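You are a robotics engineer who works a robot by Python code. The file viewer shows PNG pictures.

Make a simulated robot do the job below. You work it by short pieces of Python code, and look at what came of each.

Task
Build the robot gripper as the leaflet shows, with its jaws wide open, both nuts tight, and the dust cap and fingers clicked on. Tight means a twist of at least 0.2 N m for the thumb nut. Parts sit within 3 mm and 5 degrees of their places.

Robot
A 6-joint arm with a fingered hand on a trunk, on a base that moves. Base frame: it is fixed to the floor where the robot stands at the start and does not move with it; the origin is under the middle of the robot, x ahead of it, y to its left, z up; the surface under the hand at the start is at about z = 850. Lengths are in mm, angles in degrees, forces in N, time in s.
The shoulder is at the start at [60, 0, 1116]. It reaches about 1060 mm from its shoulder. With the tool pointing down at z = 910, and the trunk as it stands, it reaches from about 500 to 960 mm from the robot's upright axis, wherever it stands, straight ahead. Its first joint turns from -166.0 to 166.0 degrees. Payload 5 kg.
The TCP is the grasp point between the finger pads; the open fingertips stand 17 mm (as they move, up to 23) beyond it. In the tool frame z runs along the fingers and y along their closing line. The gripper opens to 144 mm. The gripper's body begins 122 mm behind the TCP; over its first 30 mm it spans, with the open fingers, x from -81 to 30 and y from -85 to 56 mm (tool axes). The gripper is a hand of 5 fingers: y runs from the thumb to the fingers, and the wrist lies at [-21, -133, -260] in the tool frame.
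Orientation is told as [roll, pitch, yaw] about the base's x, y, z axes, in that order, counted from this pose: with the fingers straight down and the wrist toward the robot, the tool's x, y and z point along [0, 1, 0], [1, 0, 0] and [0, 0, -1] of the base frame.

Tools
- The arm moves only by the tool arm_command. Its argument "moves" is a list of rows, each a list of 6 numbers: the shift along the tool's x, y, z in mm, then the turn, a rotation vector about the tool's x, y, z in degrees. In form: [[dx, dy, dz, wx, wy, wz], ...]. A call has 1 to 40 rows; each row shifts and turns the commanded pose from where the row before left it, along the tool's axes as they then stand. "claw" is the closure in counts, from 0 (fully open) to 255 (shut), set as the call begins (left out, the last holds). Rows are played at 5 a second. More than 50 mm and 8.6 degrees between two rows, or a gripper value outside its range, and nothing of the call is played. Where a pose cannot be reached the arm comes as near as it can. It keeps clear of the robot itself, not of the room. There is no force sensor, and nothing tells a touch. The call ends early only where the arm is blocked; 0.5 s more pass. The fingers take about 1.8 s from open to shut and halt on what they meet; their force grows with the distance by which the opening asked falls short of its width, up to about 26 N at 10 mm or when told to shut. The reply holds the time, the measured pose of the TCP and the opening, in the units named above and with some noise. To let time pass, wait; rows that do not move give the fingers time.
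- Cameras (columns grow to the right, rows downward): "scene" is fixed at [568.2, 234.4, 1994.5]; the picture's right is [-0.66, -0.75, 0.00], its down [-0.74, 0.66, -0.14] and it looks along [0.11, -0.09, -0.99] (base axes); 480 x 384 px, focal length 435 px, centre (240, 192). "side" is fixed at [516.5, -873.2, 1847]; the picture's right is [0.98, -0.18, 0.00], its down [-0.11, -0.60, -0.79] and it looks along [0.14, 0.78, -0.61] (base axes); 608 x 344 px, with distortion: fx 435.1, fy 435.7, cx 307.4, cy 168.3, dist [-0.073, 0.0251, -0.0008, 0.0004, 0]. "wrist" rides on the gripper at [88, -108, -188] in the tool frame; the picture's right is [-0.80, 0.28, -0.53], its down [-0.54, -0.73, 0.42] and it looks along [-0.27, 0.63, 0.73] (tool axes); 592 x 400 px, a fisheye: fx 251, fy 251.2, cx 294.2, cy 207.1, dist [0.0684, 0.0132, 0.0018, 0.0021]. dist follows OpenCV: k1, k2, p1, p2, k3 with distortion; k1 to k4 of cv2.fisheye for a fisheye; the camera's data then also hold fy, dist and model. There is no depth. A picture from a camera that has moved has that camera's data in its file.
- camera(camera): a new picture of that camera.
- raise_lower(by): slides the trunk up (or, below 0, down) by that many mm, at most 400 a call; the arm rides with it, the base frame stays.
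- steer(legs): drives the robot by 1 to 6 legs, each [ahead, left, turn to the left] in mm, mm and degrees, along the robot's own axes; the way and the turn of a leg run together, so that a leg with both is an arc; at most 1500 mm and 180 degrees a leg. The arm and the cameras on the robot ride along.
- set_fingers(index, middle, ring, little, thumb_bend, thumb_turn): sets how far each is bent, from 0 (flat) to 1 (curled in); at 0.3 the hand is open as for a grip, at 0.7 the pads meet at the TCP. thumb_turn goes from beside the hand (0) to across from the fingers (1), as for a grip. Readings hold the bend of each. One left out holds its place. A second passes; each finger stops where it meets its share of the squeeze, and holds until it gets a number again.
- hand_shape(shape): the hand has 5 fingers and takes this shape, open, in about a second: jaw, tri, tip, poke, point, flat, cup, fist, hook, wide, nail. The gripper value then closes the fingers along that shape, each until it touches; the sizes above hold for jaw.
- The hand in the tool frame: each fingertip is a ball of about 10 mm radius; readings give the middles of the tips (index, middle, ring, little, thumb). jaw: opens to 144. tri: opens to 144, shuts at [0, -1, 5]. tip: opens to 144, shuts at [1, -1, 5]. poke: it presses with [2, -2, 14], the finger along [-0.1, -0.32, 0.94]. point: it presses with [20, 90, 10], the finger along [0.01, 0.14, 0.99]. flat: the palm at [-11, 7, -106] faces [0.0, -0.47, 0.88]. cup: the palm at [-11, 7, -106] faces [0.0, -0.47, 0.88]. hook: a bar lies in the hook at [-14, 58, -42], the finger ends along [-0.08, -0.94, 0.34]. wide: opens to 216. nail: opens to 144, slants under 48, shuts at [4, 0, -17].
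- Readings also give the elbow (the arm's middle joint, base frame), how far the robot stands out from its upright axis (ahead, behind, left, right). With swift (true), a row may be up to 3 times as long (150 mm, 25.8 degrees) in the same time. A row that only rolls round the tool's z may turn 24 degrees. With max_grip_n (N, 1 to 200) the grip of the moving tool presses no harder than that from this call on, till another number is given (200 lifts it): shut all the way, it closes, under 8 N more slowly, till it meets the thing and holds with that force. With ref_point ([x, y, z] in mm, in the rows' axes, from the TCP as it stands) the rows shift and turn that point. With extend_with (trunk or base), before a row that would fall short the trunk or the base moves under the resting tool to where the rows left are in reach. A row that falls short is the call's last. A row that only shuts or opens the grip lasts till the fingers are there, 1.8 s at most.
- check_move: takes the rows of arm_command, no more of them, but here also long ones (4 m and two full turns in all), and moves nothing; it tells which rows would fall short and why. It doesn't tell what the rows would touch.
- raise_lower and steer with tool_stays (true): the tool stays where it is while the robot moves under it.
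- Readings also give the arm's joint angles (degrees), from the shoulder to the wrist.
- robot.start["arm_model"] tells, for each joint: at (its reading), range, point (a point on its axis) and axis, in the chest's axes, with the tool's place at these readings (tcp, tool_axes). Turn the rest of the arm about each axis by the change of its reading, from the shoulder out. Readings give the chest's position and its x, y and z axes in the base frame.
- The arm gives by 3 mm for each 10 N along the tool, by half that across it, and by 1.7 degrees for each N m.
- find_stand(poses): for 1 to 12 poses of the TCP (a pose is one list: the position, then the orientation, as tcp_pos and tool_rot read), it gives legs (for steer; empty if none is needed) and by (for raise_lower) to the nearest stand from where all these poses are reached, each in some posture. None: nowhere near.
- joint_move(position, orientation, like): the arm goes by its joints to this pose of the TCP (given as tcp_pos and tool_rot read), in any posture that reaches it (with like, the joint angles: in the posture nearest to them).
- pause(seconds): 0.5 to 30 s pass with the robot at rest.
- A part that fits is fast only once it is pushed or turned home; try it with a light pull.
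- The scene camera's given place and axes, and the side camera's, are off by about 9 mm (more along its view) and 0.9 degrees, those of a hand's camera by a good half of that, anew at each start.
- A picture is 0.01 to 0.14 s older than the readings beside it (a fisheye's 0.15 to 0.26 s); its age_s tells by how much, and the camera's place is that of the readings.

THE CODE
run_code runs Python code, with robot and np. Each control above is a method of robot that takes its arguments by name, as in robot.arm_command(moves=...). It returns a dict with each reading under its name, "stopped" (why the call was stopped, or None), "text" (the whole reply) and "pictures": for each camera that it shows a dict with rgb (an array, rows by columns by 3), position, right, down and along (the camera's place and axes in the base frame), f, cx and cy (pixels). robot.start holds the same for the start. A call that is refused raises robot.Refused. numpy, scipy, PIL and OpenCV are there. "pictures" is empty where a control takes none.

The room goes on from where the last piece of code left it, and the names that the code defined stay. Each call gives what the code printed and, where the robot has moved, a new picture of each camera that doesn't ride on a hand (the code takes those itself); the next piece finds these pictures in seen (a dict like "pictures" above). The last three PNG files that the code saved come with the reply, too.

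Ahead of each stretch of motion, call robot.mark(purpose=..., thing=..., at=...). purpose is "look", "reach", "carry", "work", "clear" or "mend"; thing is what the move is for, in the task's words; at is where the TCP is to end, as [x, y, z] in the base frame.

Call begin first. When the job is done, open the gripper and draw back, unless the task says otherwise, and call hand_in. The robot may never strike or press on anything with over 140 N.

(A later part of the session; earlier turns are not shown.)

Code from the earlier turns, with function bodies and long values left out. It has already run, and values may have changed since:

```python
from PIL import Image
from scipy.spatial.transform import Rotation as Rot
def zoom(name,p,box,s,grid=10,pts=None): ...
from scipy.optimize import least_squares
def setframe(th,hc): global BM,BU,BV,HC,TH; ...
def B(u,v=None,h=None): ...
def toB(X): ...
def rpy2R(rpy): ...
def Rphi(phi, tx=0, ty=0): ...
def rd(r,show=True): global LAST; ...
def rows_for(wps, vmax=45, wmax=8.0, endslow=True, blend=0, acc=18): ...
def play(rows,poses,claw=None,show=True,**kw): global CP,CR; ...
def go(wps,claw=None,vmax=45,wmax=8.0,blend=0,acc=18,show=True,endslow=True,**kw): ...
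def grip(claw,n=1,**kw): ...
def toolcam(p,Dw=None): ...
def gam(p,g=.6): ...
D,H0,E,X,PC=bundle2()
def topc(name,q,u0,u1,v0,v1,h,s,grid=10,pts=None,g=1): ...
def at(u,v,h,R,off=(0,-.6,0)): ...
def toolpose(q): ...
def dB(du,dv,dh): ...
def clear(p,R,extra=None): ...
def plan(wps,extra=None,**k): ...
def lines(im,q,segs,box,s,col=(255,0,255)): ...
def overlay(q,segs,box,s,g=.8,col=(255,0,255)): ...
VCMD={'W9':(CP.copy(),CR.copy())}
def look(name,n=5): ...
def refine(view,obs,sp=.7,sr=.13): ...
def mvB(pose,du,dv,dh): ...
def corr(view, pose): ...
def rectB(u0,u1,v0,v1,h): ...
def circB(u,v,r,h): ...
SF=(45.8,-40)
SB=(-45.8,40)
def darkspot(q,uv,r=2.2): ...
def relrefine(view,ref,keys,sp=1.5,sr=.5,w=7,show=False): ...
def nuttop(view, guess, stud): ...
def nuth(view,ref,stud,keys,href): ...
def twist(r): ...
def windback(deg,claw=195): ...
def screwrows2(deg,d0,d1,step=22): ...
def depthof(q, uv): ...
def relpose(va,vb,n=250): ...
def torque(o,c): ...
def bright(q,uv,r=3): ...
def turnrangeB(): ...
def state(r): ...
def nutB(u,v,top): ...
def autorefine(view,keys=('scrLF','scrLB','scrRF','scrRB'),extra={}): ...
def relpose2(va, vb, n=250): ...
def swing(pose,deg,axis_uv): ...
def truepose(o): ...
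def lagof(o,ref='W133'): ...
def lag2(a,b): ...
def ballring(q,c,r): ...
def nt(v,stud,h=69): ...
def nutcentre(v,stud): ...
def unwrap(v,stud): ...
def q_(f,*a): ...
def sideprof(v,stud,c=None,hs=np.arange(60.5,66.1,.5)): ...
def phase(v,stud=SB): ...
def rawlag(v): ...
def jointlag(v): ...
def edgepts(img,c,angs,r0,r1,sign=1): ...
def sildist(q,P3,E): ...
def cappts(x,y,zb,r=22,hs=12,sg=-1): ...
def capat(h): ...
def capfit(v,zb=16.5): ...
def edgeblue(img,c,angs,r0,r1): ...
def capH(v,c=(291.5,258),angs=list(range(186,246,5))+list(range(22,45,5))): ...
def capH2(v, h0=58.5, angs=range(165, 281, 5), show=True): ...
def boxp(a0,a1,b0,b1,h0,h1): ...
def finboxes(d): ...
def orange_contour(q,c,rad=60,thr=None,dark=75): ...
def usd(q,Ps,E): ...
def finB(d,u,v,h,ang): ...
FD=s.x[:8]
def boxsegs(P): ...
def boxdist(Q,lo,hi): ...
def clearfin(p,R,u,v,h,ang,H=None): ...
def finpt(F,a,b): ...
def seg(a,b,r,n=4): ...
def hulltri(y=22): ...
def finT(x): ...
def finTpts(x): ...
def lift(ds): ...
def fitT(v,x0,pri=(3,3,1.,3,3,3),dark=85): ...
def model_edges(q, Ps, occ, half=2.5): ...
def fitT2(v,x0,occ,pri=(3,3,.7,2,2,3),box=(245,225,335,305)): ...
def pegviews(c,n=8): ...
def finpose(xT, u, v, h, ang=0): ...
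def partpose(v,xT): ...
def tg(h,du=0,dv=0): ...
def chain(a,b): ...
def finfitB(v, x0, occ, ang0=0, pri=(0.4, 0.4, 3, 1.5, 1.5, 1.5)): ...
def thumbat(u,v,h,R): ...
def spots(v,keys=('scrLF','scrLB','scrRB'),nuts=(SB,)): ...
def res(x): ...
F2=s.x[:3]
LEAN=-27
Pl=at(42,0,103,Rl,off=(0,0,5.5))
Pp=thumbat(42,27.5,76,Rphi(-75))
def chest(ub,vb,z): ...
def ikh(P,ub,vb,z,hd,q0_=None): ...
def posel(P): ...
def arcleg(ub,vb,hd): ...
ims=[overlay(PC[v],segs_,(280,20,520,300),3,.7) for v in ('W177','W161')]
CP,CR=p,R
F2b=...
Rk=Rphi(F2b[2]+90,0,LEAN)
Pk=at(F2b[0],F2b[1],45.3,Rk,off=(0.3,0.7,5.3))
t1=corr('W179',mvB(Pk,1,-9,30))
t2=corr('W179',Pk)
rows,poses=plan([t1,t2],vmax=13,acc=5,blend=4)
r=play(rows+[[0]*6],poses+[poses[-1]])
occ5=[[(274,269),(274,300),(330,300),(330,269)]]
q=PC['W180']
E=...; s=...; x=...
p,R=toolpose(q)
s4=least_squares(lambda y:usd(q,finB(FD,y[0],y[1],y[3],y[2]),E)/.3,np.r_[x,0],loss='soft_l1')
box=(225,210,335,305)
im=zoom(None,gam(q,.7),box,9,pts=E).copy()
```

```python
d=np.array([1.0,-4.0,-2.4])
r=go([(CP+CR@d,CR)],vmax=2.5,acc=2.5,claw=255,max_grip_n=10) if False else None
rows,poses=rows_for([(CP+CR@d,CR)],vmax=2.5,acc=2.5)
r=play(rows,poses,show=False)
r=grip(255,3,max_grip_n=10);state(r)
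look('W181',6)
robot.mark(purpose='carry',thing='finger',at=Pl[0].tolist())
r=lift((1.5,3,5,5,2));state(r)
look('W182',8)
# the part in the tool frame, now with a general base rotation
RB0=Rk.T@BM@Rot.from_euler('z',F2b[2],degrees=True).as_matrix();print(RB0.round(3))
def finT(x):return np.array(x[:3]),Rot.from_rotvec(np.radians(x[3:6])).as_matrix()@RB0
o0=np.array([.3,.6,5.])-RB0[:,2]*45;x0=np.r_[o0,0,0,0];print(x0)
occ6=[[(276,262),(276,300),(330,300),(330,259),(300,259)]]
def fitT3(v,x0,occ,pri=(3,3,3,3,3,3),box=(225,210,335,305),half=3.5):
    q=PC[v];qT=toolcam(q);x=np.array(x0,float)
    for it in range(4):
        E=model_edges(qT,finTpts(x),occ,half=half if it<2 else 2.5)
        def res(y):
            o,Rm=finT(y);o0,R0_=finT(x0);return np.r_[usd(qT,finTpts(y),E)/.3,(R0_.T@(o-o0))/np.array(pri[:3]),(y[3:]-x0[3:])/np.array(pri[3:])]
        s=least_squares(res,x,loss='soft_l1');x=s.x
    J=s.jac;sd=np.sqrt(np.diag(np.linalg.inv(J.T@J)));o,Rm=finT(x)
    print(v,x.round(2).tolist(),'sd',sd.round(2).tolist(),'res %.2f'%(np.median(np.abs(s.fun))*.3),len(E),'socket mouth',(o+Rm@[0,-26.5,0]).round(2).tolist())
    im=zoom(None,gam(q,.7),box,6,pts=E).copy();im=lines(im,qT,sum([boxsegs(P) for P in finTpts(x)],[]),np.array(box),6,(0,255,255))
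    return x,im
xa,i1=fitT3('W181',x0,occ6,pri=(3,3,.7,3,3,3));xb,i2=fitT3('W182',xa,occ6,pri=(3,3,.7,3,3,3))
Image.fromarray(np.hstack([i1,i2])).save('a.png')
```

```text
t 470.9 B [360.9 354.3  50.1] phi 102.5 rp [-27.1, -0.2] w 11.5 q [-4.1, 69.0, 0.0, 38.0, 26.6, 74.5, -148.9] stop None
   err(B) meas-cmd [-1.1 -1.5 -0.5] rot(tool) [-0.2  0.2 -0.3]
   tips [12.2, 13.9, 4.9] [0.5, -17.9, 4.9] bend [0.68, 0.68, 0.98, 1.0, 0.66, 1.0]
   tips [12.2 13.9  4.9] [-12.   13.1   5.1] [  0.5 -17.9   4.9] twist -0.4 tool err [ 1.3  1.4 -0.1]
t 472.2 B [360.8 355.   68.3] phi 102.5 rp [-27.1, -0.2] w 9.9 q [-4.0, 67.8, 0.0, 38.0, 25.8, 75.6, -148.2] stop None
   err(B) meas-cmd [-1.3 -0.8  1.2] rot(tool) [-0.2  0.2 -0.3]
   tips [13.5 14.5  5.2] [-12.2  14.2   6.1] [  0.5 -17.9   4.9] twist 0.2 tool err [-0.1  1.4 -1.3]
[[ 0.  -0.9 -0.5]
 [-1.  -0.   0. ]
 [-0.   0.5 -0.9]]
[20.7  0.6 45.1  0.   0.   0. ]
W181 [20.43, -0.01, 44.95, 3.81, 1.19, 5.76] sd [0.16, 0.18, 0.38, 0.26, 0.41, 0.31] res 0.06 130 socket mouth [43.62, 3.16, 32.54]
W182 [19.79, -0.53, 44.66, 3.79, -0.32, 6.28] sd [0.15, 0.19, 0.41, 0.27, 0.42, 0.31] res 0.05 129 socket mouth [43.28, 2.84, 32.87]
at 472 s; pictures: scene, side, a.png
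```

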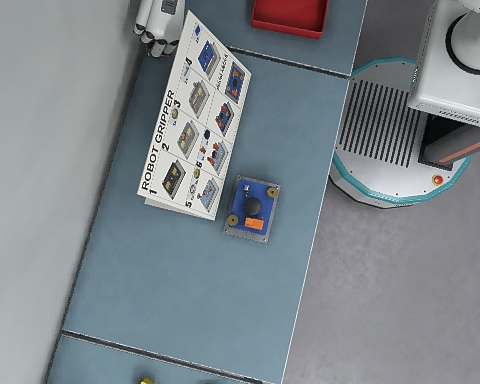

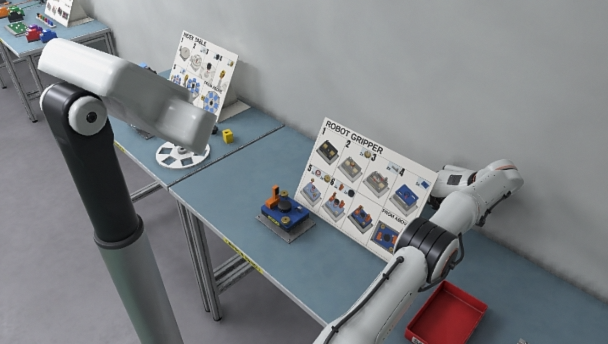

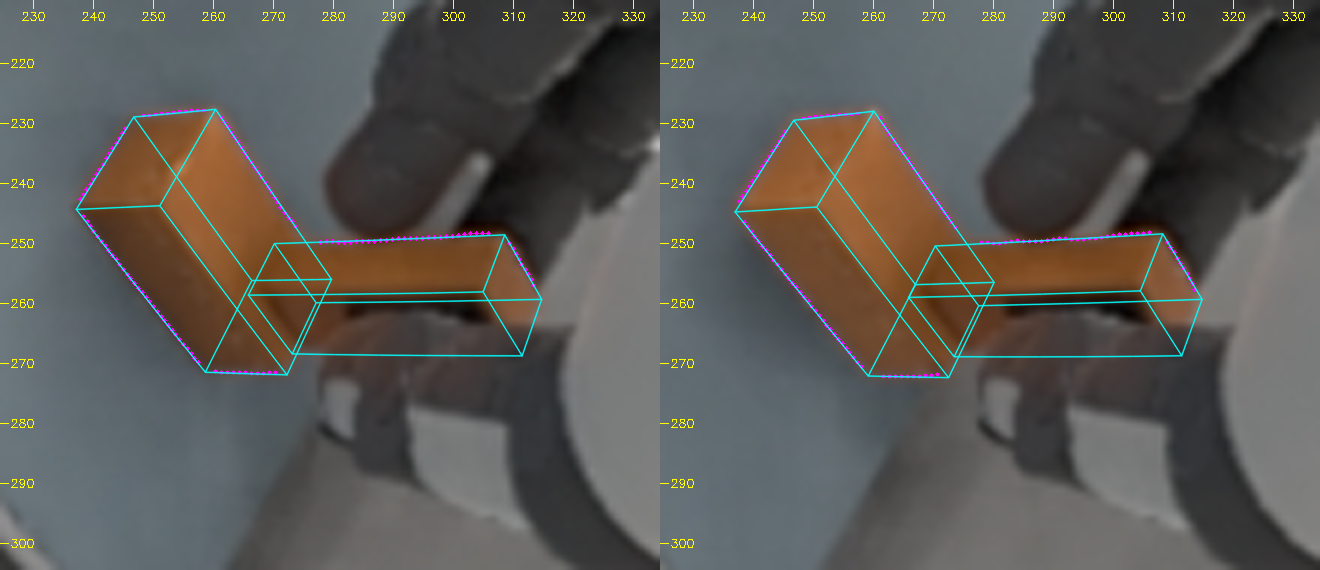

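```python
xT=xb.copy()
def partH(x):
    o,Rm=finT(x);return np.array([list(o+Rm@np.array(p))+[3] for p in [(a,b,h) for a in(-11,11) for b in(-35,8) for h in(0,18)]])
HULL=hulltri(15);PH=partH(xT)
Pl2=finpose(xT,42.1,26.5,59,180);print('place',toB(Pl2[0]),posel(Pl2),clear(*Pl2)[:2],clearfin(*Pl2,-42.6,1,59,0))
def yawed(R,deg):return Rot.from_euler('z',deg,degrees=True).as_matrix()@R
Rf=Pl2[1];print('turn',np.degrees(Rot.from_matrix(Rf@CR.T).as_rotvec()))
tot=np.degrees(Rot.from_matrix(Rf@CR.T).as_rotvec())[2];tot=tot-360 if tot>0 else tot;print(tot)
du=-410
endp=Pl2[0]+BM@np.array([-du,-15,85])
wps=[(B(385,340,105),CR.copy()),(B(490,315,160),yawed(CR,-15)),(B(560,140,215),yawed(CR,-90)),(endp,Rf)]
rows,poses=plan(wps,extra=PH,blend=20,vmax=45,wmax=8.2,acc=15)
qq=np.array(LAST['joint angles'])[[0,1,3,4,5,6]]
for p,R in poses[::2]+[poses[-1]]:
    qq,e=ikh((p,R),541.5,-522,1136,33.4,qq);c=clear(p,R,PH);print(toB(p).round(),qq.round(),round(e,1),'leaflet %.0f wall %.0f'%c[:2])
for P in (mvB(Pl2,0,-15,85),Pl2,Pp):
    qq,e=ikh(P,541.5+du,-535,1136,33.4,qq);print(qq.round(),e)
```

```text
place [ 41.9   2.4 107.8] [652.9, 91.2, 957.8, -26.72, -0.55, -47.73] (np.float64(49.55873149007243), np.float64(215.50010413505566)) (np.float64(14.6), array([  0., -45., -45.,  24.]))
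turn [ -1.   -0.1 175.1]
-184.86801853222397
27 rows; leaflet 38 at row 2 [ 10.  34. -98.] wall 18 at row 0 [-62.  19. -50.]
   every row is in reach
fingertips at the last pose, as now bent (base frame): [[891.0, -258.0, 1033.0], [874.0, -273.0, 1043.0], [877.0, -242.0, 1142.0], [866.0, -248.0, 1156.0], [861.0, -242.0, 1040.0]]
[369. 351.  79.] [  -3.   66.   40.   26.   76. -149.] 0.0 leaflet 56 wall 18
[420. 332. 123.] [   0.   55.   54.   28.   72. -149.] 0.0 leaflet 38 wall 35
[490. 311. 160.] [   5.   44.   68.   32.   64. -143.] 0.0 leaflet 66 wall 51
[506. 274. 173.] [   4.   31.   86.   39.   45. -130.] 0.0 leaflet 67 wall 85
[521. 237. 185.] [   1.   22.   99.   39.   28. -110.] 0.0 leaflet 77 wall 122
[536. 200. 196.] [ -2.  14. 107.  13.  16. -65.] 0.0 leaflet 96 wall 156
[551. 162. 208.] [ -6.   9. 112. -40.  20.  -2.] 0.0 leaflet 121 wall 190
[553. 129. 213.] [-11.   7. 114. -62.  36.  26.] 0.0 leaflet 136 wall 222
[534. 104. 210.] [-18.  10. 111. -70.  54.  39.] 0.0 leaflet 134 wall 241
[516.  78. 206.] [-22.  14. 107. -72.  72.  45.] 0.0 leaflet 138 wall 255
[498.  52. 202.] [-25.  18. 101. -73.  88.  50.] 0.0 leaflet 136 wall 274
[479.  26. 198.] [-26.  23.  95. -73. 103.  54.] 0.0 leaflet 124 wall 271
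[461.   0. 195.] [-26.  26.  91. -72. 116.  58.] 0.0 leaflet 103 wall 241
[452. -13. 193.] [-26.  27.  89. -71. 122.  61.] 0.0 leaflet 93 wall 231
[452. -13. 193.] [-26.  27.  89. -71. 122.  61.] 0.0 leaflet 93 wall 231
[-25.  29.  87. -72. 123.  59.] 2.611142943059043e-13
[-25.  37.  87. -66. 112.  69.] 1.4597107012339812e-13
[-26.  22. 111. -62.  74. 104.] 1.490537042147136e-13
at 472 s; pictures: scene, side
```

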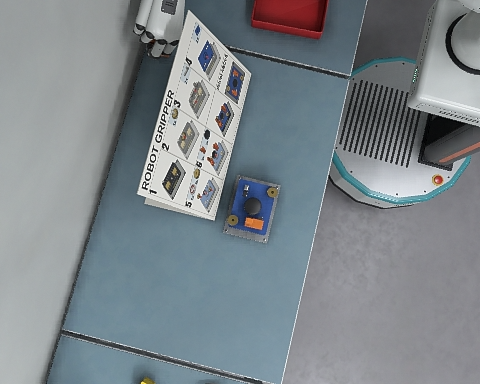

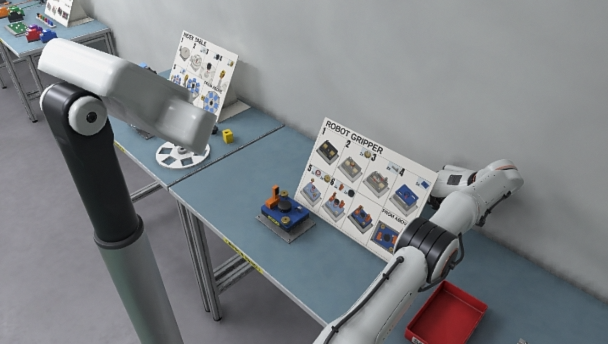

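```python
Ry=lambda a:Rot.from_euler('y',a,degrees=True).as_matrix()
endp=Pl2[0]+BM@np.array([-du,0,75])
wps=[(B(385,340,105),CR.copy()),(B(485,315,160),yawed(CR,-15)@Ry(3)),(B(535,150,215),yawed(CR,-88)@Ry(18)),(endp,Rf)]
rows,poses=plan(wps,extra=PH,blend=20,vmax=45,wmax=8.2,acc=15)
qq=np.array(LAST['joint angles'])[[0,1,3,4,5,6]];Q=[]
for p,R in poses:qq,e=ikh((p,R),541.5,-522,1136,33.4,qq);Q.append(qq)
Q=np.array(Q);print('min q6',Q[:,4].min(),'max step',np.abs(np.diff(Q,axis=0)).max(0))
r=play(rows,poses);state(r)
look('W183',5);xb2,i2=fitT3('W183',xT,occ6,pri=(3,3,.7,3,3,3));Image.fromarray(i2).save('a.png')
```

```text
27 rows; leaflet 38 at row 2 [ 10.  34. -98.] wall 18 at row 0 [-62.  19. -50.]
   every row is in reach
fingertips at the last pose, as now bent (base frame): [[903.0, -249.0, 1023.0], [886.0, -264.0, 1033.0], [889.0, -233.0, 1132.0], [879.0, -240.0, 1146.0], [874.0, -233.0, 1029.0]]
min q6 27.633290816549305 max step [ 3.8  6.4  8.7 19.1  9.1 24.4]
t 478.1 B [450.3   1.5 182.6] phi -82.6 rp [-26.7, -0.5] w 9.0 q [-25.5, 29.7, 0.0, 87.0, -71.0, 121.5, 60.6] stop None
   err(B) meas-cmd [-1.6 -0.9 -0.2] rot(tool) [-0.   0.  -0.1]
   tips [12.  14.4  5. ] [-12.4  13.2   5.5] [  0.5 -17.9   4.9] twist -0.7 tool err [-0.5 -1.7  0.5]
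W183 [16.13, -0.17, 47.44, 7.19, -3.0, 11.81] sd [0.14, 0.23, 0.48, 0.35, 0.41, 0.37] res 0.16 125 socket mouth [39.68, 6.13, 37.05]
at 478 s; pictures: scene, side, a.png
```

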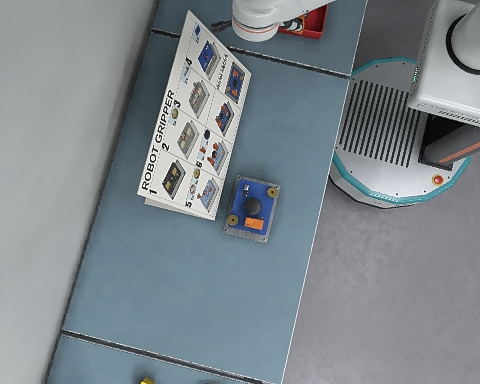

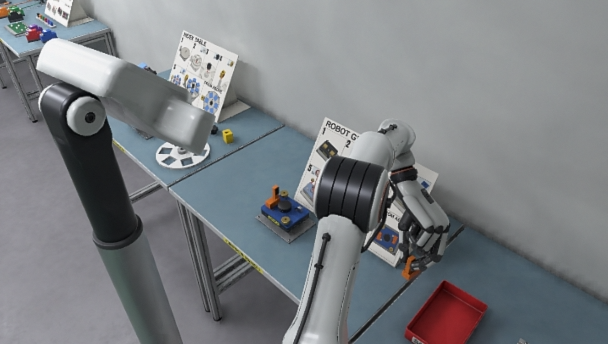

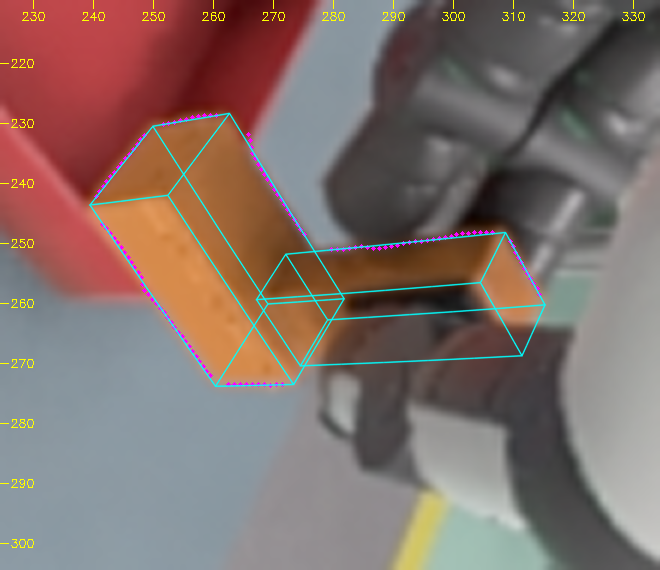

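```python
leg=arcleg(541.5+du,-535,LAST['robot x, y, heading'][2]);print(leg)
p_,R_=np.array(LAST['tcp_pos']),rpy2R(LAST['tool_rot'])
r=robot.steer(legs=[leg]);p,R=rd(r);print(r['robot x, y, heading'],toB(np.r_[r['chest position'][:2],850]))
CP,CR=p,R;CH=np.array(r['chest position'])
look('W184',8);xb3,i2=fitT3('W184',xb2,occ6,pri=(3,3,.7,3,3,3));Image.fromarray(i2).save('a.png')
q=PC['W184'];Image.fromarray(overlay(q,[rectB(-62,62,-48.3,48.3,52.3),circB(*SB,13,68.6),circB(*SF,13,68.6),circB(0,0,21.4,72),rectB(35.4,48.4,22.2,30.6,72.3)],(130,180,370,400),5,.7)).save('b.png')
```

```text
[-24.1, 407.5, 0.0]
t 480.7 B [ 42.8  -8.1 183.3] phi -82.7 rp [-26.9, -0.4] w 9.6 q [-25.4, 29.7, 0.0, 87.0, -71.0, 121.4, 60.4] stop None
[265.3, -290.1, 33.3] [ 129.9 -533.9    0. ]
W184 [14.05, 0.1, 48.24, 5.51, -5.27, 9.95] sd [0.14, 0.2, 0.43, 0.28, 0.37, 0.31] res 0.09 127 socket mouth [38.21, 5.31, 38.67]
at 481 s; pictures: scene, side, a.png, b.png
```

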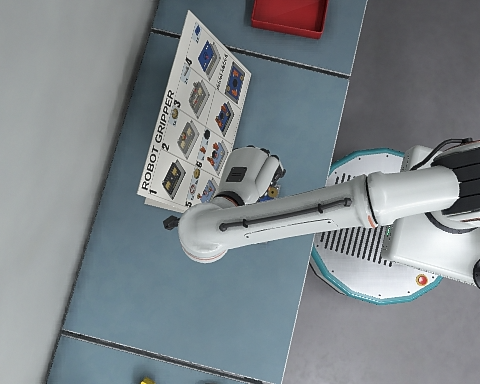

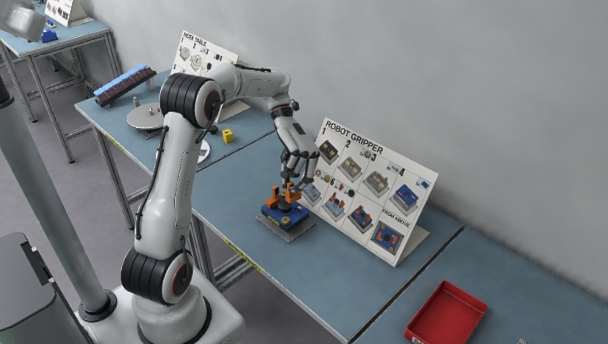

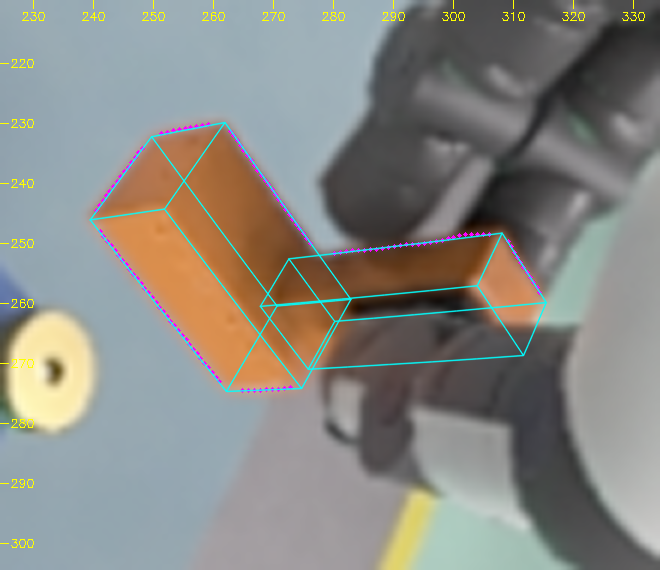

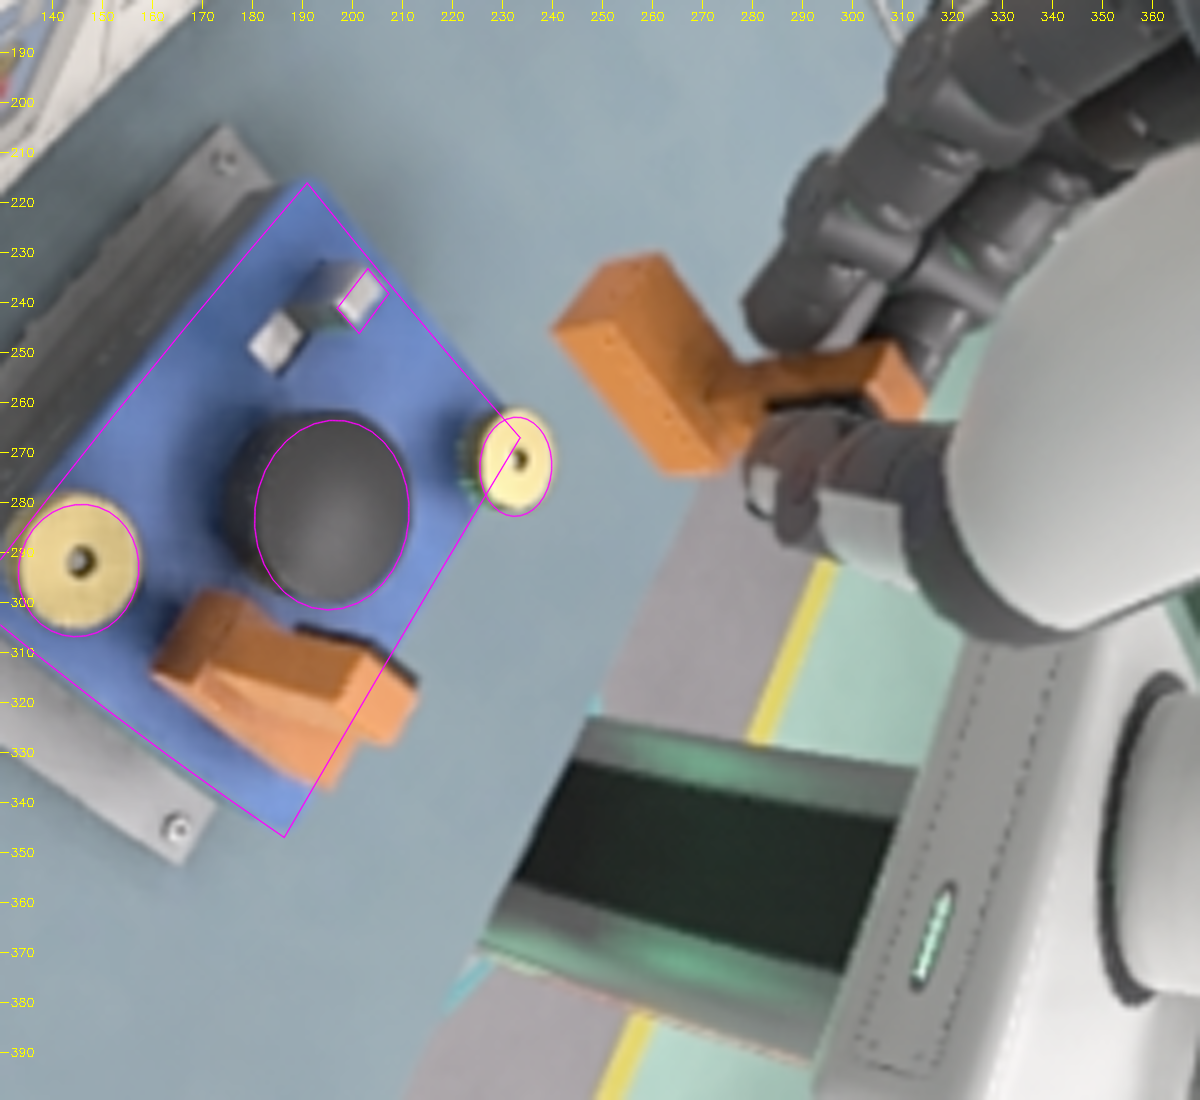

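```python
q=PC['W184']
obs={'scrLF':darkspot(q,(165.2,345.0),1.3),'scrRB':darkspot(q,(174.2,211.6),1.3),(-45.8,40,68.5):(145.6,291.6),(45.8,-40,68.6):(233.2,271.3)}
print(obs);refine('W184',obs,sp=2,sr=.3)
xT=xb3.copy()
def tg2(view,h,du=0,dv=0):return corr(view,finpose(xT,42.0+du,26.0+dv,h,180))
t=tg2('W184',78.5,0,1);print(toB(t[0]),clear(*t)[:2],clearfin(*t,-42.6,1,59,0))
rows,poses=plan([mvB(t,0,0,12),t],vmax=22,wmax=3,acc=8,blend=3)
r=play(rows+[[0]*6],poses+[poses[-1]]);state(r)
look('W185',8);chain('W184','W185');q=PC['W185']
o=spots('W185',keys=('scrLF','scrRB'),nuts=(SB,))
xb4,i2=fitT3('W185',xT,occ6,pri=(3,3,.7,3,3,3));Image.fromarray(i2).save('a.png')
def partpose2(v,xT):
    p,R=toolpose(PC[v]);o,Rm=finT(xT);m=toB(p+R@(o+Rm@[0,-26.5,0]));e=Rot.from_matrix(BM.T@R@Rm@Rot.from_euler('z',180,degrees=True).as_matrix()).as_euler('ZYX',degrees=True);print(v,'mouth',m.round(2).tolist(),'yaw %.1f about v %.1f about u %.1f'%tuple(e));return m
partpose2('W185',xb4)
Image.fromarray(overlay(q,[rectB(-62,62,-48.3,48.3,52.3),circB(*SB,13,68.6),circB(*SF,13,68.6),circB(0,0,21.4,72),rectB(35.4,48.4,22.2,30.6,72.3)],(130,180,350,380),5,.7)).save('b.png')
```

```text
{'scrLF': (np.float64(165.67026231772036), np.float64(345.5163409455873)), 'scrRB': (np.float64(172.6815340121614), np.float64(211.06757340518843)), (-45.8, 40, 68.5): (145.6, 291.6), (45.8, -40, 68.6): (233.2, 271.3)}
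W184 corr [-1.1  2.5  0.9 -0.1  0.1  0.3] res 2.47402474753855 tool [ 41.8 -10.8 182.5] cmd [ 42.8  -8.1 183.3]
[ 41.1   7.7 129.3] (np.float64(82.04780102186548), np.float64(235.3570601303606)) (np.float64(31.9), array([  0., -45., -45.,  24.]))
5 rows; leaflet 82 at row 4 [  88. -108. -188.] wall 227 at row 0 [ 100. -135. -215.]
   every row is in reach
fingertips at the last pose, as now bent (base frame): [[673.0, 91.0, 970.0], [656.0, 75.0, 979.0], [651.0, 100.0, 1079.0], [641.0, 92.0, 1092.0], [643.0, 105.0, 975.0]]
t 482.0 B [ 39.4   6.3 127.8] phi -78.5 rp [-22.1, -0.7] w 10.1 q [-26.4, 31.1, 0.0, 92.1, -65.6, 106.2, 72.4] stop None
   err(B) meas-cmd [-1.7 -1.5 -1.5] rot(tool) [ 0.  -0.2  0. ]
   tips [12.  14.4  5. ] [-12.4  13.2   5.5] [  0.5 -17.9   4.9] twist -0.7 tool err [-0.5 -1.9  1.8]
W185 {'scrLF': [-0.4, 0.6], 'scrRB': [-0.2, 0.3], (-45.8, 40, 68.5): [-0.0, 0.6]}
W185 [14.55, -0.02, 47.41, 5.52, -5.09, 10.45] sd [0.14, 0.24, 0.49, 0.28, 0.41, 0.34] res 0.12 129 socket mouth [38.63, 5.4, 37.77]
W185 mouth [42.62, 26.72, 79.14] yaw -0.7 about v -0.1 about u -0.1
at 482 s; pictures: scene, side, a.png, b.png
```

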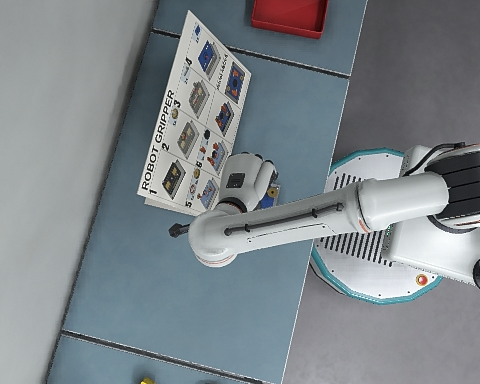

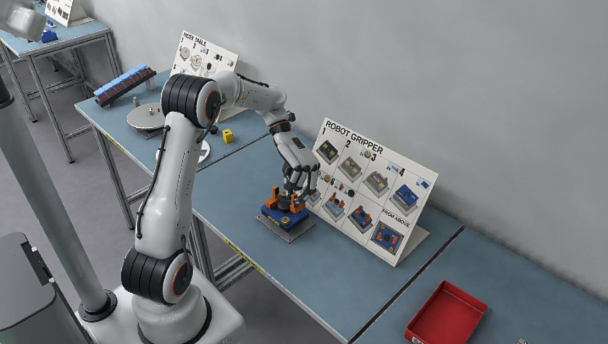

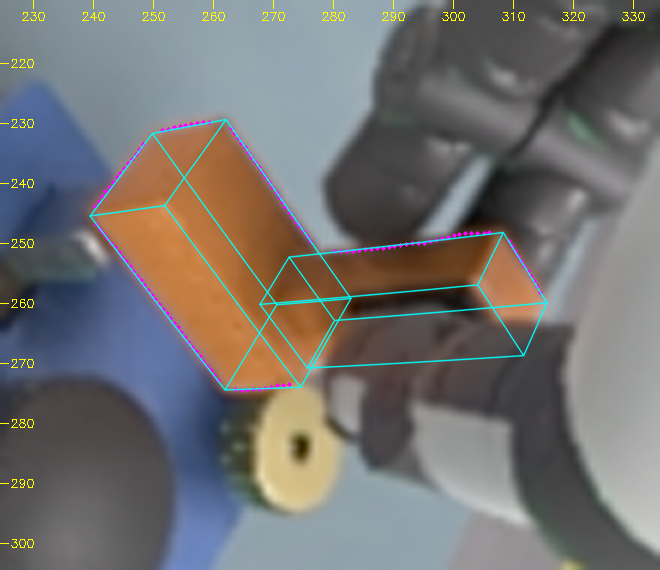

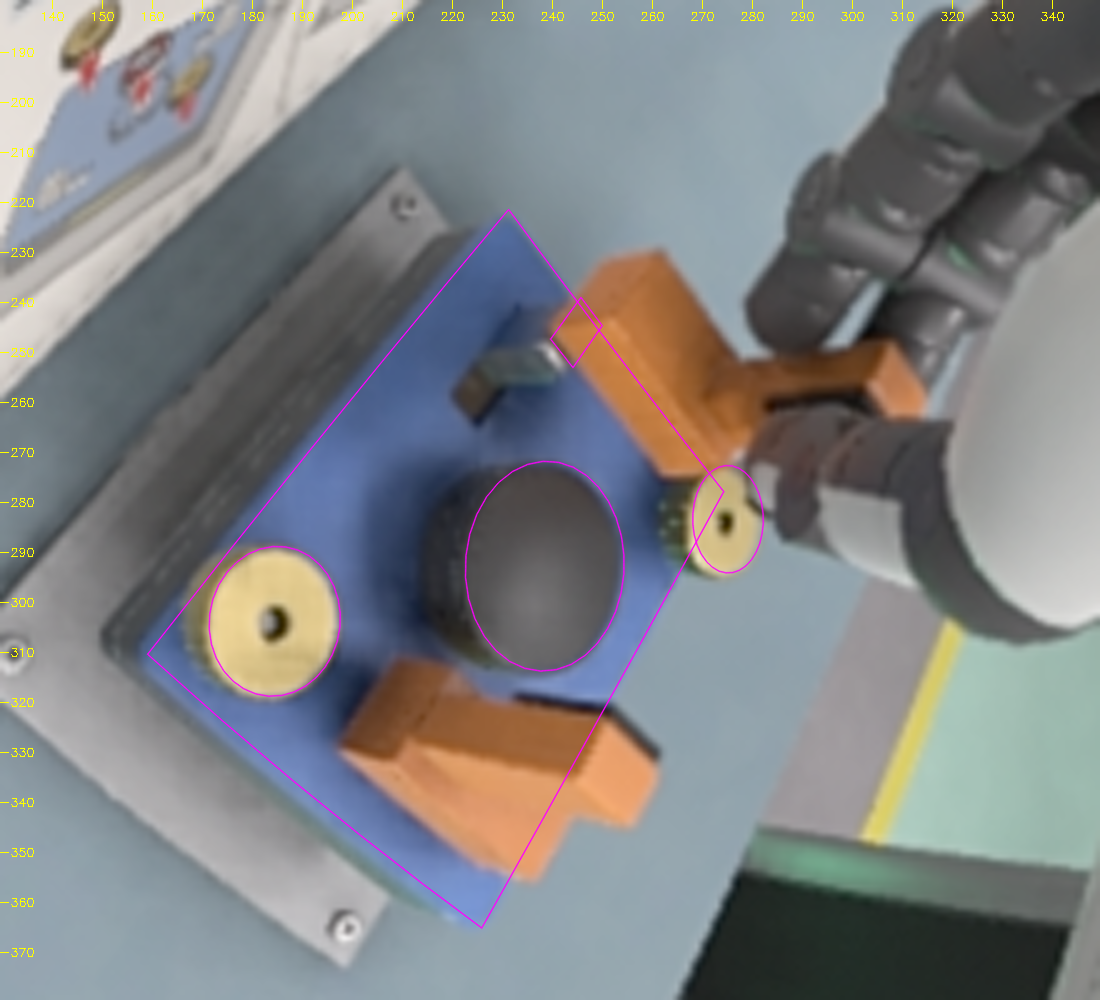

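```python
q=PC['W185']
o=spots('W185',keys=('scrLF','scrRB','scrLB'),nuts=(SB,));o[(45.8,-40,68.6)]=darkspot(q,(274.7,284.0),1.8)
o['pLF']=(198.6,373.2)
refine('W185',o,sp=2.5,sr=.3);spots('W185',keys=('scrLF','scrRB','scrLB'),nuts=(SB,))
x5,P2,E=finfitB('W185',np.array([-42.4,-25.8,58.6,0,0,0]),[],pri=(2,2,2,2,2,2))
x5,P2,E=finfitB('W185',np.array([-42.4,-25.8,58.6,0,0,0]),[],pri=(2,2,.1,2,2,2))
m=partpose2('W185',xb4)
q=PC['W185'];box=(190,225,290,365);im=zoom(None,gam(q,.7),box,7,pts=E).copy()
im=lines(im,q,sum([boxsegs(P) for P in P2],[])+boxsegs(B(boxp(35.5,48.5,22.3,30.7,52.3,72.3))),np.array(box),7,(0,255,255));Image.fromarray(im).save('a.png')
```

```text
W185 {'scrLF': [-0.4, 0.6], 'scrRB': [-0.2, 0.3], 'scrLB': [-0.2, -0.1], (-45.8, 40, 68.5): [-0.0, 0.6]}
W185 corr [-0.5  0.1 -0.  -0.1  0.2 -0. ] res 0.32413279292836705 tool [ 41.2   5.1 129. ] cmd [ 41.1   7.7 129.3]
W185 {'scrLF': [0.2, 0.2], 'scrRB': [-0.2, -0.2], 'scrLB': [0.1, -0.3], (-45.8, 40, 68.5): [0.1, 0.2]}
W185 mouth [-42.41, -23.52, 60.61] turn about u,v,h [-0.09, -0.08, 0.75] res 0.08 136
W185 mouth [-42.03, -24.68, 58.78] turn about u,v,h [0.31, 0.15, 0.52] res 0.13 135
W185 mouth [42.97, 27.36, 79.49] yaw -0.4 about v -0.2 about u -0.3
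at 482 s; pictures: a.png
```

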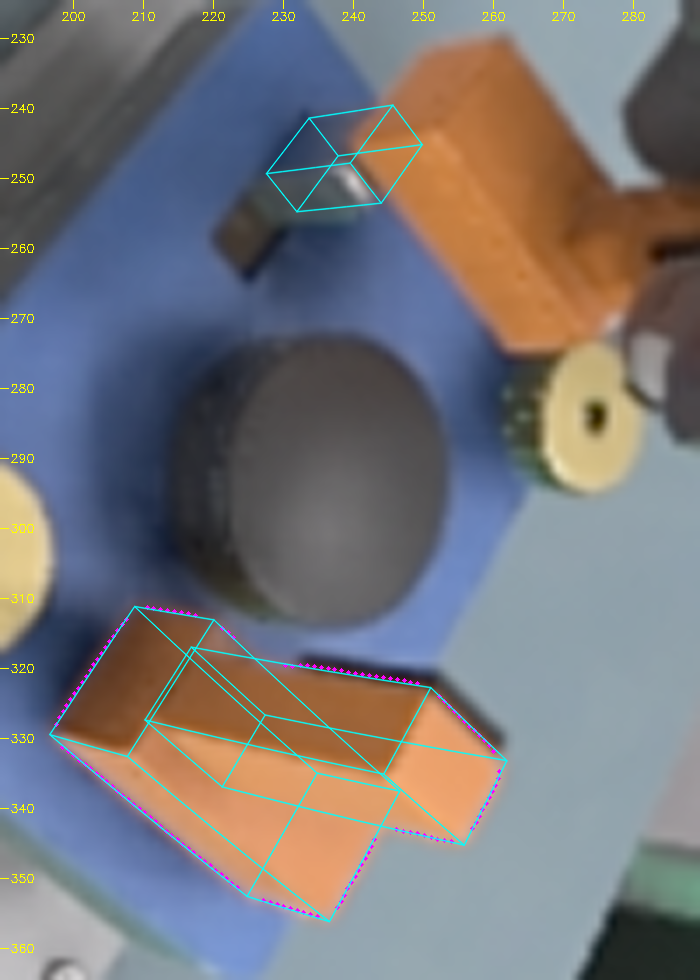

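```python
chain('W185','W184')
q=PC['W184'];c=(42,26.5)
im=topc(None,q,c[0]-15,c[0]+15,c[1]-11,c[1]+11,72.3,20,grid=5,g=.8)
im2=topc(None,PC['W177'],c[0]-15,c[0]+15,c[1]-11,c[1]+11,72.3,20,grid=5,g=.8)
Image.fromarray(np.hstack([im,topc(None,PC['W169'],c[0]-15,c[0]+15,c[1]-11,c[1]+11,72.3,20,grid=5,g=.8)])).save('a.png')
x6,P2,E=finfitB('W185',np.array([43,27.3,79.5,0,0,0]),occ6,ang0=180,pri=(3,3,3,2,2,2))
x7,_,_=finfitB('W184',np.array([-42.4,-25.8,58.6,0,0,0]),[],pri=(2,2,2,2,2,2))
o,Rm=finT(xb4);print('blade axis near the pinch, tool frame',[(o+Rm@[0,0,h]).round(1).tolist() for h in (42,45,48)])
qT=toolcam(PC['W185']);d=o-qT['position'];d/=np.linalg.norm(d);print('ray in tool',d.round(2).tolist(),'ray in bench',((toolpose(PC['W185'])[1]@d)@BM).round(2).tolist())
```

```text
W185 mouth [42.87, 27.44, 79.63] turn about u,v,h [-0.35, -0.27, -0.4] res 0.11 128
W184 mouth [-41.54, -23.8, 61.09] turn about u,v,h [0.12, 0.08, 0.73] res 0.07 105
blade axis near the pinch, tool frame [[-1.2, 0.5, 8.5], [-2.3, 0.5, 5.7], [-3.4, 0.6, 2.9]]
ray in tool [-0.29, 0.41, 0.87] ray in bench [0.53, -0.5, -0.69]
at 482 s; pictures: a.png
```

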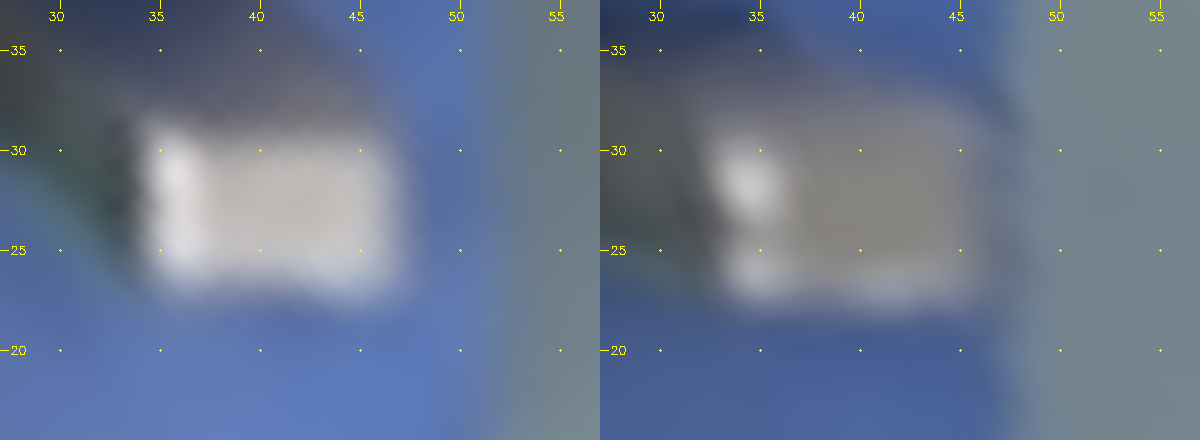

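```python
r=go([(dB(-2.3,-.9,-2.5),CR),(dB(-2.3,-.9,-12.5),CR)],vmax=4,acc=3);r=play([[0]*6],[(CP,CR)],show=False);state(r)
look('W186',8);print(q_(lag2,'W185','W186').round(2).tolist());chain('W185','W186')
xb5,i2=fitT3('W186',xb4,occ6,pri=(3,3,3,3,3,3));partpose2('W186',xb5);Image.fromarray(i2).save('a.png')
```

```text
t 483.1 B [ 38.8   6.7 116.2] phi -78.5 rp [-22.1, -0.7] w 9.1 q [-26.6, 32.1, 0.0, 92.4, -64.9, 104.7, 73.9] stop None
   err(B) meas-cmd [ 0.1 -0.2 -0.6] rot(tool) [ 0.  -0.2  0. ]
   tips [12.  13.7  4.9] [-11.6  13.9   5.5] [  0.5 -17.9   4.9] twist -0.3 tool err [-0.   0.   0.3]
[1.54, 0.28, 1.06, -0.0, 0.15, -0.03]
W186 [14.85, -1.88, 45.75, 5.26, -6.24, 9.56] sd [0.14, 0.23, 0.54, 0.34, 0.42, 0.31] res 0.12 128 socket mouth [39.21, 3.11, 36.57]
W186 mouth [38.31, 28.14, 66.35] yaw 0.5 about v -0.1 about u -1.3
at 483 s; pictures: scene, side, a.png
```

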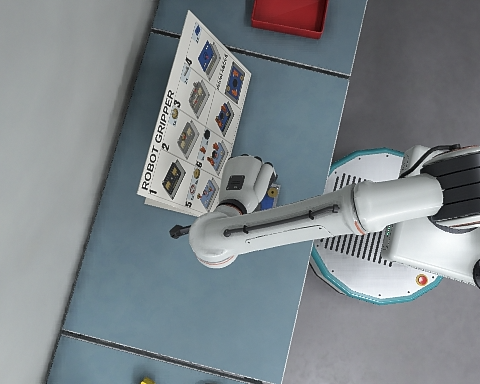

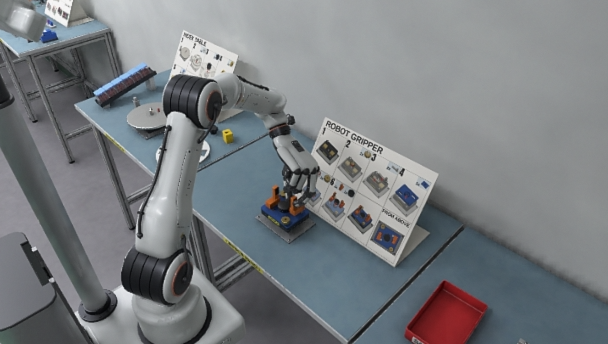

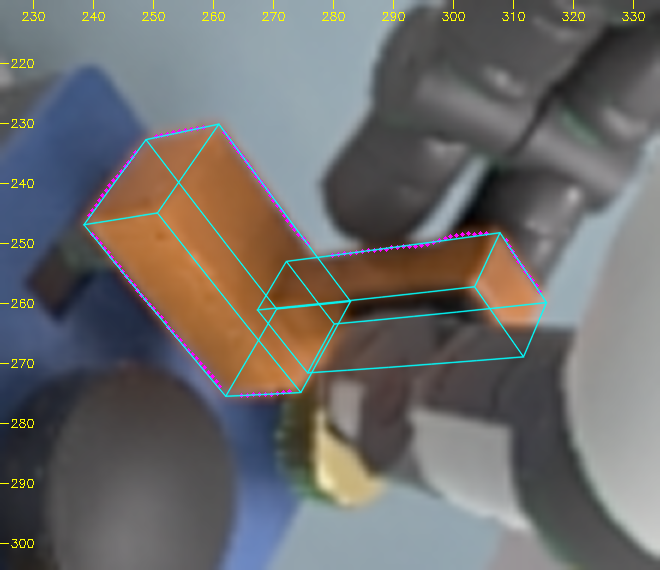

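```python
r=go([(dB(.8,-.3,-2),CR),(dB(.8,-.3,-8),CR)],vmax=3,acc=3);r=play([[0]*6],[(CP,CR)],show=False);state(r)
look('W187',8);print(q_(lag2,'W186','W187').round(2).tolist());chain('W186','W187')
spots('W187',keys=('scrLF','scrRB','scrLB'),nuts=(SB,))
x6,P2,E=finfitB('W187',np.array([40,27,59.5,0,0,0]),occ6,ang0=180,pri=(3,3,3,2,2,2))
x6,P2,E=finfitB('W187',np.array([41.5,25.8,58.5,0,0,0]),occ6,ang0=180,pri=(3,.1,3,2,2,2))
x7,P1,_=finfitB('W187',np.array([-42.4,-25.5,58.6,0,0,0]),[],pri=(2,.1,2,2,2,2))
q=PC['W187'];box=(200,215,335,365);im=zoom(None,gam(q,.7),box,6).copy()
Image.fromarray(lines(im,q,sum([boxsegs(P) for P in P2+P1],[]),np.array(box),6,(0,255,255))).save('a.png')
```

```text
t 484.5 B [ 39.8   5.6 110.6] phi -78.5 rp [-22.0, -0.8] w 9.1 q [-26.6, 32.6, 0.0, 92.7, -64.4, 103.7, 74.8] stop None
   err(B) meas-cmd [ 0.2 -0.9  1.8] rot(tool) [-0.1 -0.1  0.1]
   tips [12.6 13.1  5.4] [-14.   12.8   5.2] [ -1.2 -16.3   4.1] twist 0.5 tool err [-1.3 -0.1 -1.1]
[-0.26, -0.27, -0.8, 0.05, 0.06, -0.04]
W187 {'scrLF': [-0.1, 0.2], 'scrRB': [-0.5, -0.2], 'scrLB': [-0.4, 0.0], (-45.8, 40, 68.5): [0.2, 0.6]}
W187 mouth [38.82, 28.59, 60.38] turn about u,v,h [0.9, 0.34, 1.3] res 0.12 130
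W187 mouth [39.75, 27.71, 59.21] turn about u,v,h [0.92, 0.8, 1.06] res 0.15 128
W187 mouth [-42.31, -24.47, 58.54] turn about u,v,h [0.22, 0.03, 0.65] res 0.09 151
at 485 s; pictures: scene, side, a.png
```

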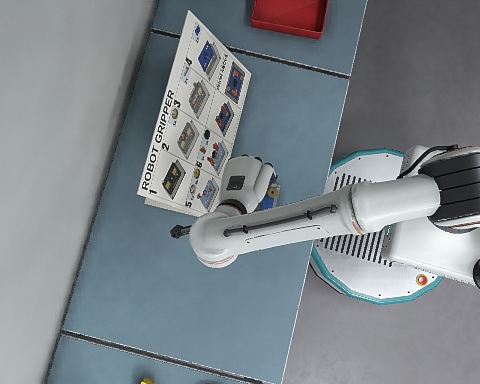

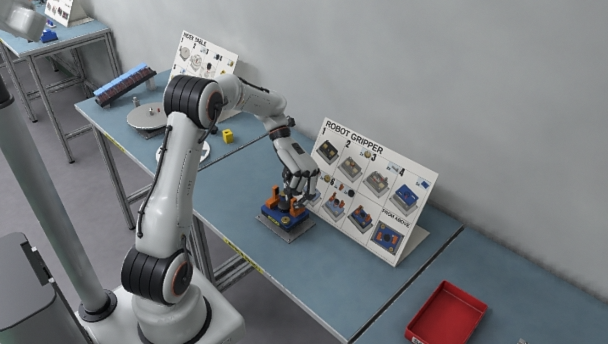

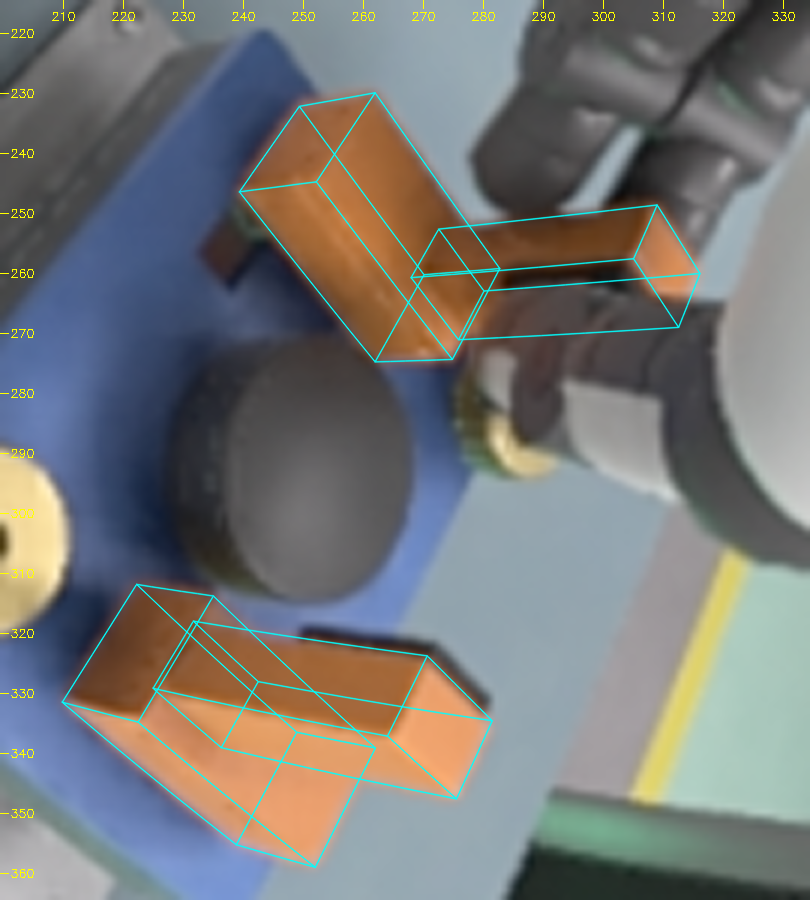

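```python
Rp2=Rphi(-75)
thumbT=np.array([-0.3,-7.5,17.])
hov=thumbat(41.3,27.2,82,Rp2)
mid=(B(43,22,106),Rphi(-78,0,-12))
rows,poses=rows_for([corr('W187',mid),corr('W187',hov)],vmax=12,wmax=5,acc=6,blend=5)
H=hulltri(25);off=toolpose(PC['W187'])[0]-CP
print([clearfin(p+off,R,41,0,58.5,180,H)[0] for p,R in poses],[clearfin(p+off,R,-42.3,1.5,58.5,0,H)[0] for p,R in poses]);print(clearfin(*hov,41,0,58.5,180,hulltri(5)),clear(*hov)[:2])
print(robot.check_move(moves=rows)['text'][:100])
```

```text
[np.float64(4.3), np.float64(2.9), np.float64(3.3), np.float64(3.2), np.float64(3.6), np.float64(4.0)] [np.float64(14.5), np.float64(17.3), np.float64(19.4), np.float64(20.0), np.float64(20.6), np.float64(21.1)]
(np.float64(3.3), array([-12.5,   5. ,   5.5,  11. ])) (np.float64(74.8115776103416), np.float64(293.91706787377774))
every row is in reach
fingertips at the last pose, as now bent (base frame): [[698.0, 104.0, 945.0],
at 485 s; pictures: scene, side
```

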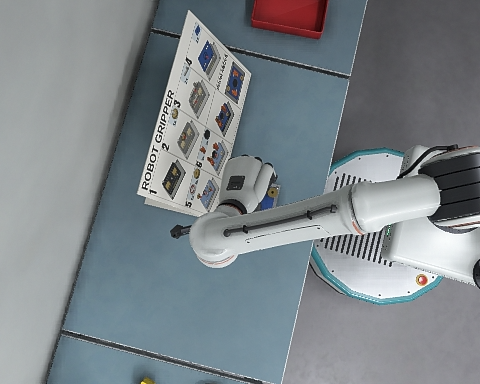

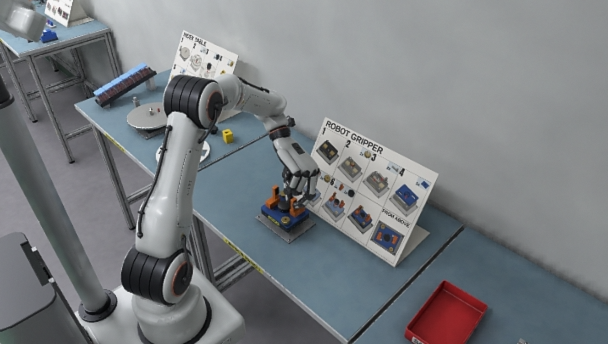

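```python
robot.mark(purpose='work',thing='finger',at=thumbat(41.3,27.2,75,Rp2)[0].tolist())
r=play([[0]*6]*2+rows+[[0]*6],[(CP,CR)]*2+poses+[poses[-1]],claw=196);state(r)
look('W188',6);chain('W187','W188')
r=grip(255,2,max_grip_n=12);state(r)
look('W189',8);chain('W188','W189')
o=spots('W189',keys=('scrLF','scrRB','scrLB'),nuts=(SB,))
p,R=toolpose(PC['W189']);print('thumb end',toB(p+R@np.r_[np.array(r['fingertips'][4])[:2],17]))
ims=[]
for v in ('W188','W189'):
    q=PC[v];box=(205,205,335,345);im=zoom(None,gam(q,.7),box,5).copy()
    ims.append(lines(im,q,sum([boxsegs(P) for P in finB(FD,41.3,-.5,58.5,180)+finB(FD,-42.3,1.3,58.5,0)],[]),np.array(box),5,(0,255,255)))
Image.fromarray(np.hstack(ims)).save('a.png')
```

```text
t 488.0 B [ 47.3  30.3 100.5] phi -74.7 rp [0.3, 0.0] w 33.2 q [-26.7, 20.2, 0.0, 111.4, -62.5, 73.8, 103.9] stop None
   err(B) meas-cmd [-1.2 -0.7  0.5] rot(tool) [-0.   0.1 -0.2]
   tips [13.  26.   5.5] [-13.7  25.9   4.7] [ -0.2 -28.4   4.1] twist -0.1 tool err [-0.4 -1.3 -0.5]
t 489.9 B [48.1 30.5 99.1] phi -74.9 rp [0.3, 0.1] w 0.3 q [-26.8, 20.4, 0.0, 111.3, -62.5, 73.9, 103.9] stop None
   err(B) meas-cmd [-0.4 -0.5 -0.9] rot(tool) [0.1 0.1 0. ]
   tips [11.6, 4.8, 5.4] [0.2, -6.9, 4.3] bend [0.7, 0.71, 0.96, 0.97, 0.7, 1.0]
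   tips [11.6  4.8  5.4] [-13.3   4.8   4.7] [ 0.2 -6.9  4.3] twist -1.1 tool err [-0.4 -0.5  0.9]
Traceback (most recent call last):
  File "code274", line 6, in <module>
    o=spots('W189',keys=('scrLF','scrRB','scrLB'),nuts=(SB,))
  File "code248", line 4, in spots
    c=proj(q,hm[k]);o[k]=darkspot(q,c,1.4)
                         ~~~~~~~~^^^^^^^^^
  File "code153", line 6, in darkspot
    d=np.hypot(X_-x,Y-y);ref=np.median(G[(d>r)&(d<r+1.5)]);w=np.clip(ref-G,0,None)*np.clip(r+.5-d,0,1)
                                       ~^^^^^^^^^^^^^^^^^
IndexError: boolean index did not match indexed array along axis 0; size of axis is 7 but size of corresponding boolean axis is 11
at 490 s; pictures: scene, side
```

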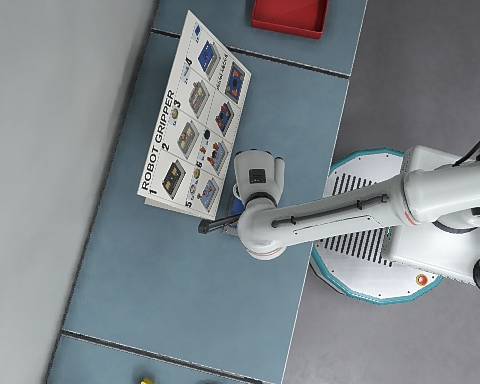

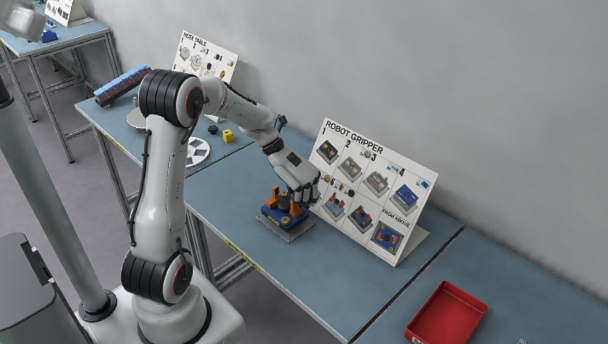

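```python
o=spots('W189',keys=('scrRB','scrLB'),nuts=(SB,))
p,R=toolpose(PC['W189']);print('thumb end',toB(p+R@np.r_[np.array(LAST['fingertips'][4])[:2],17]))
ims=[]
for v in ('W188','W189'):
    q=PC[v];box=(195,215,345,385);im=zoom(None,gam(q,.7),box,5).copy()
    ims.append(lines(im,q,sum([boxsegs(P) for P in finB(FD,41.3,-.5,58.5,180)+finB(FD,-42.3,1.3,58.5,0)],[])+[circB(*SB,13,68.6),rectB(-62,62,-48.3,48.3,52.3)],np.array(box),5,(0,255,255)))
Image.fromarray(np.hstack(ims)).save('a.png')
```

```text
W189 {'scrRB': [-0.7, 0.6], 'scrLB': [2.1, 0.6], (-45.8, 40, 68.5): [2.1, 0.9]}
thumb end [42.7 25.9 82.6]
at 490 s; pictures: a.png
```

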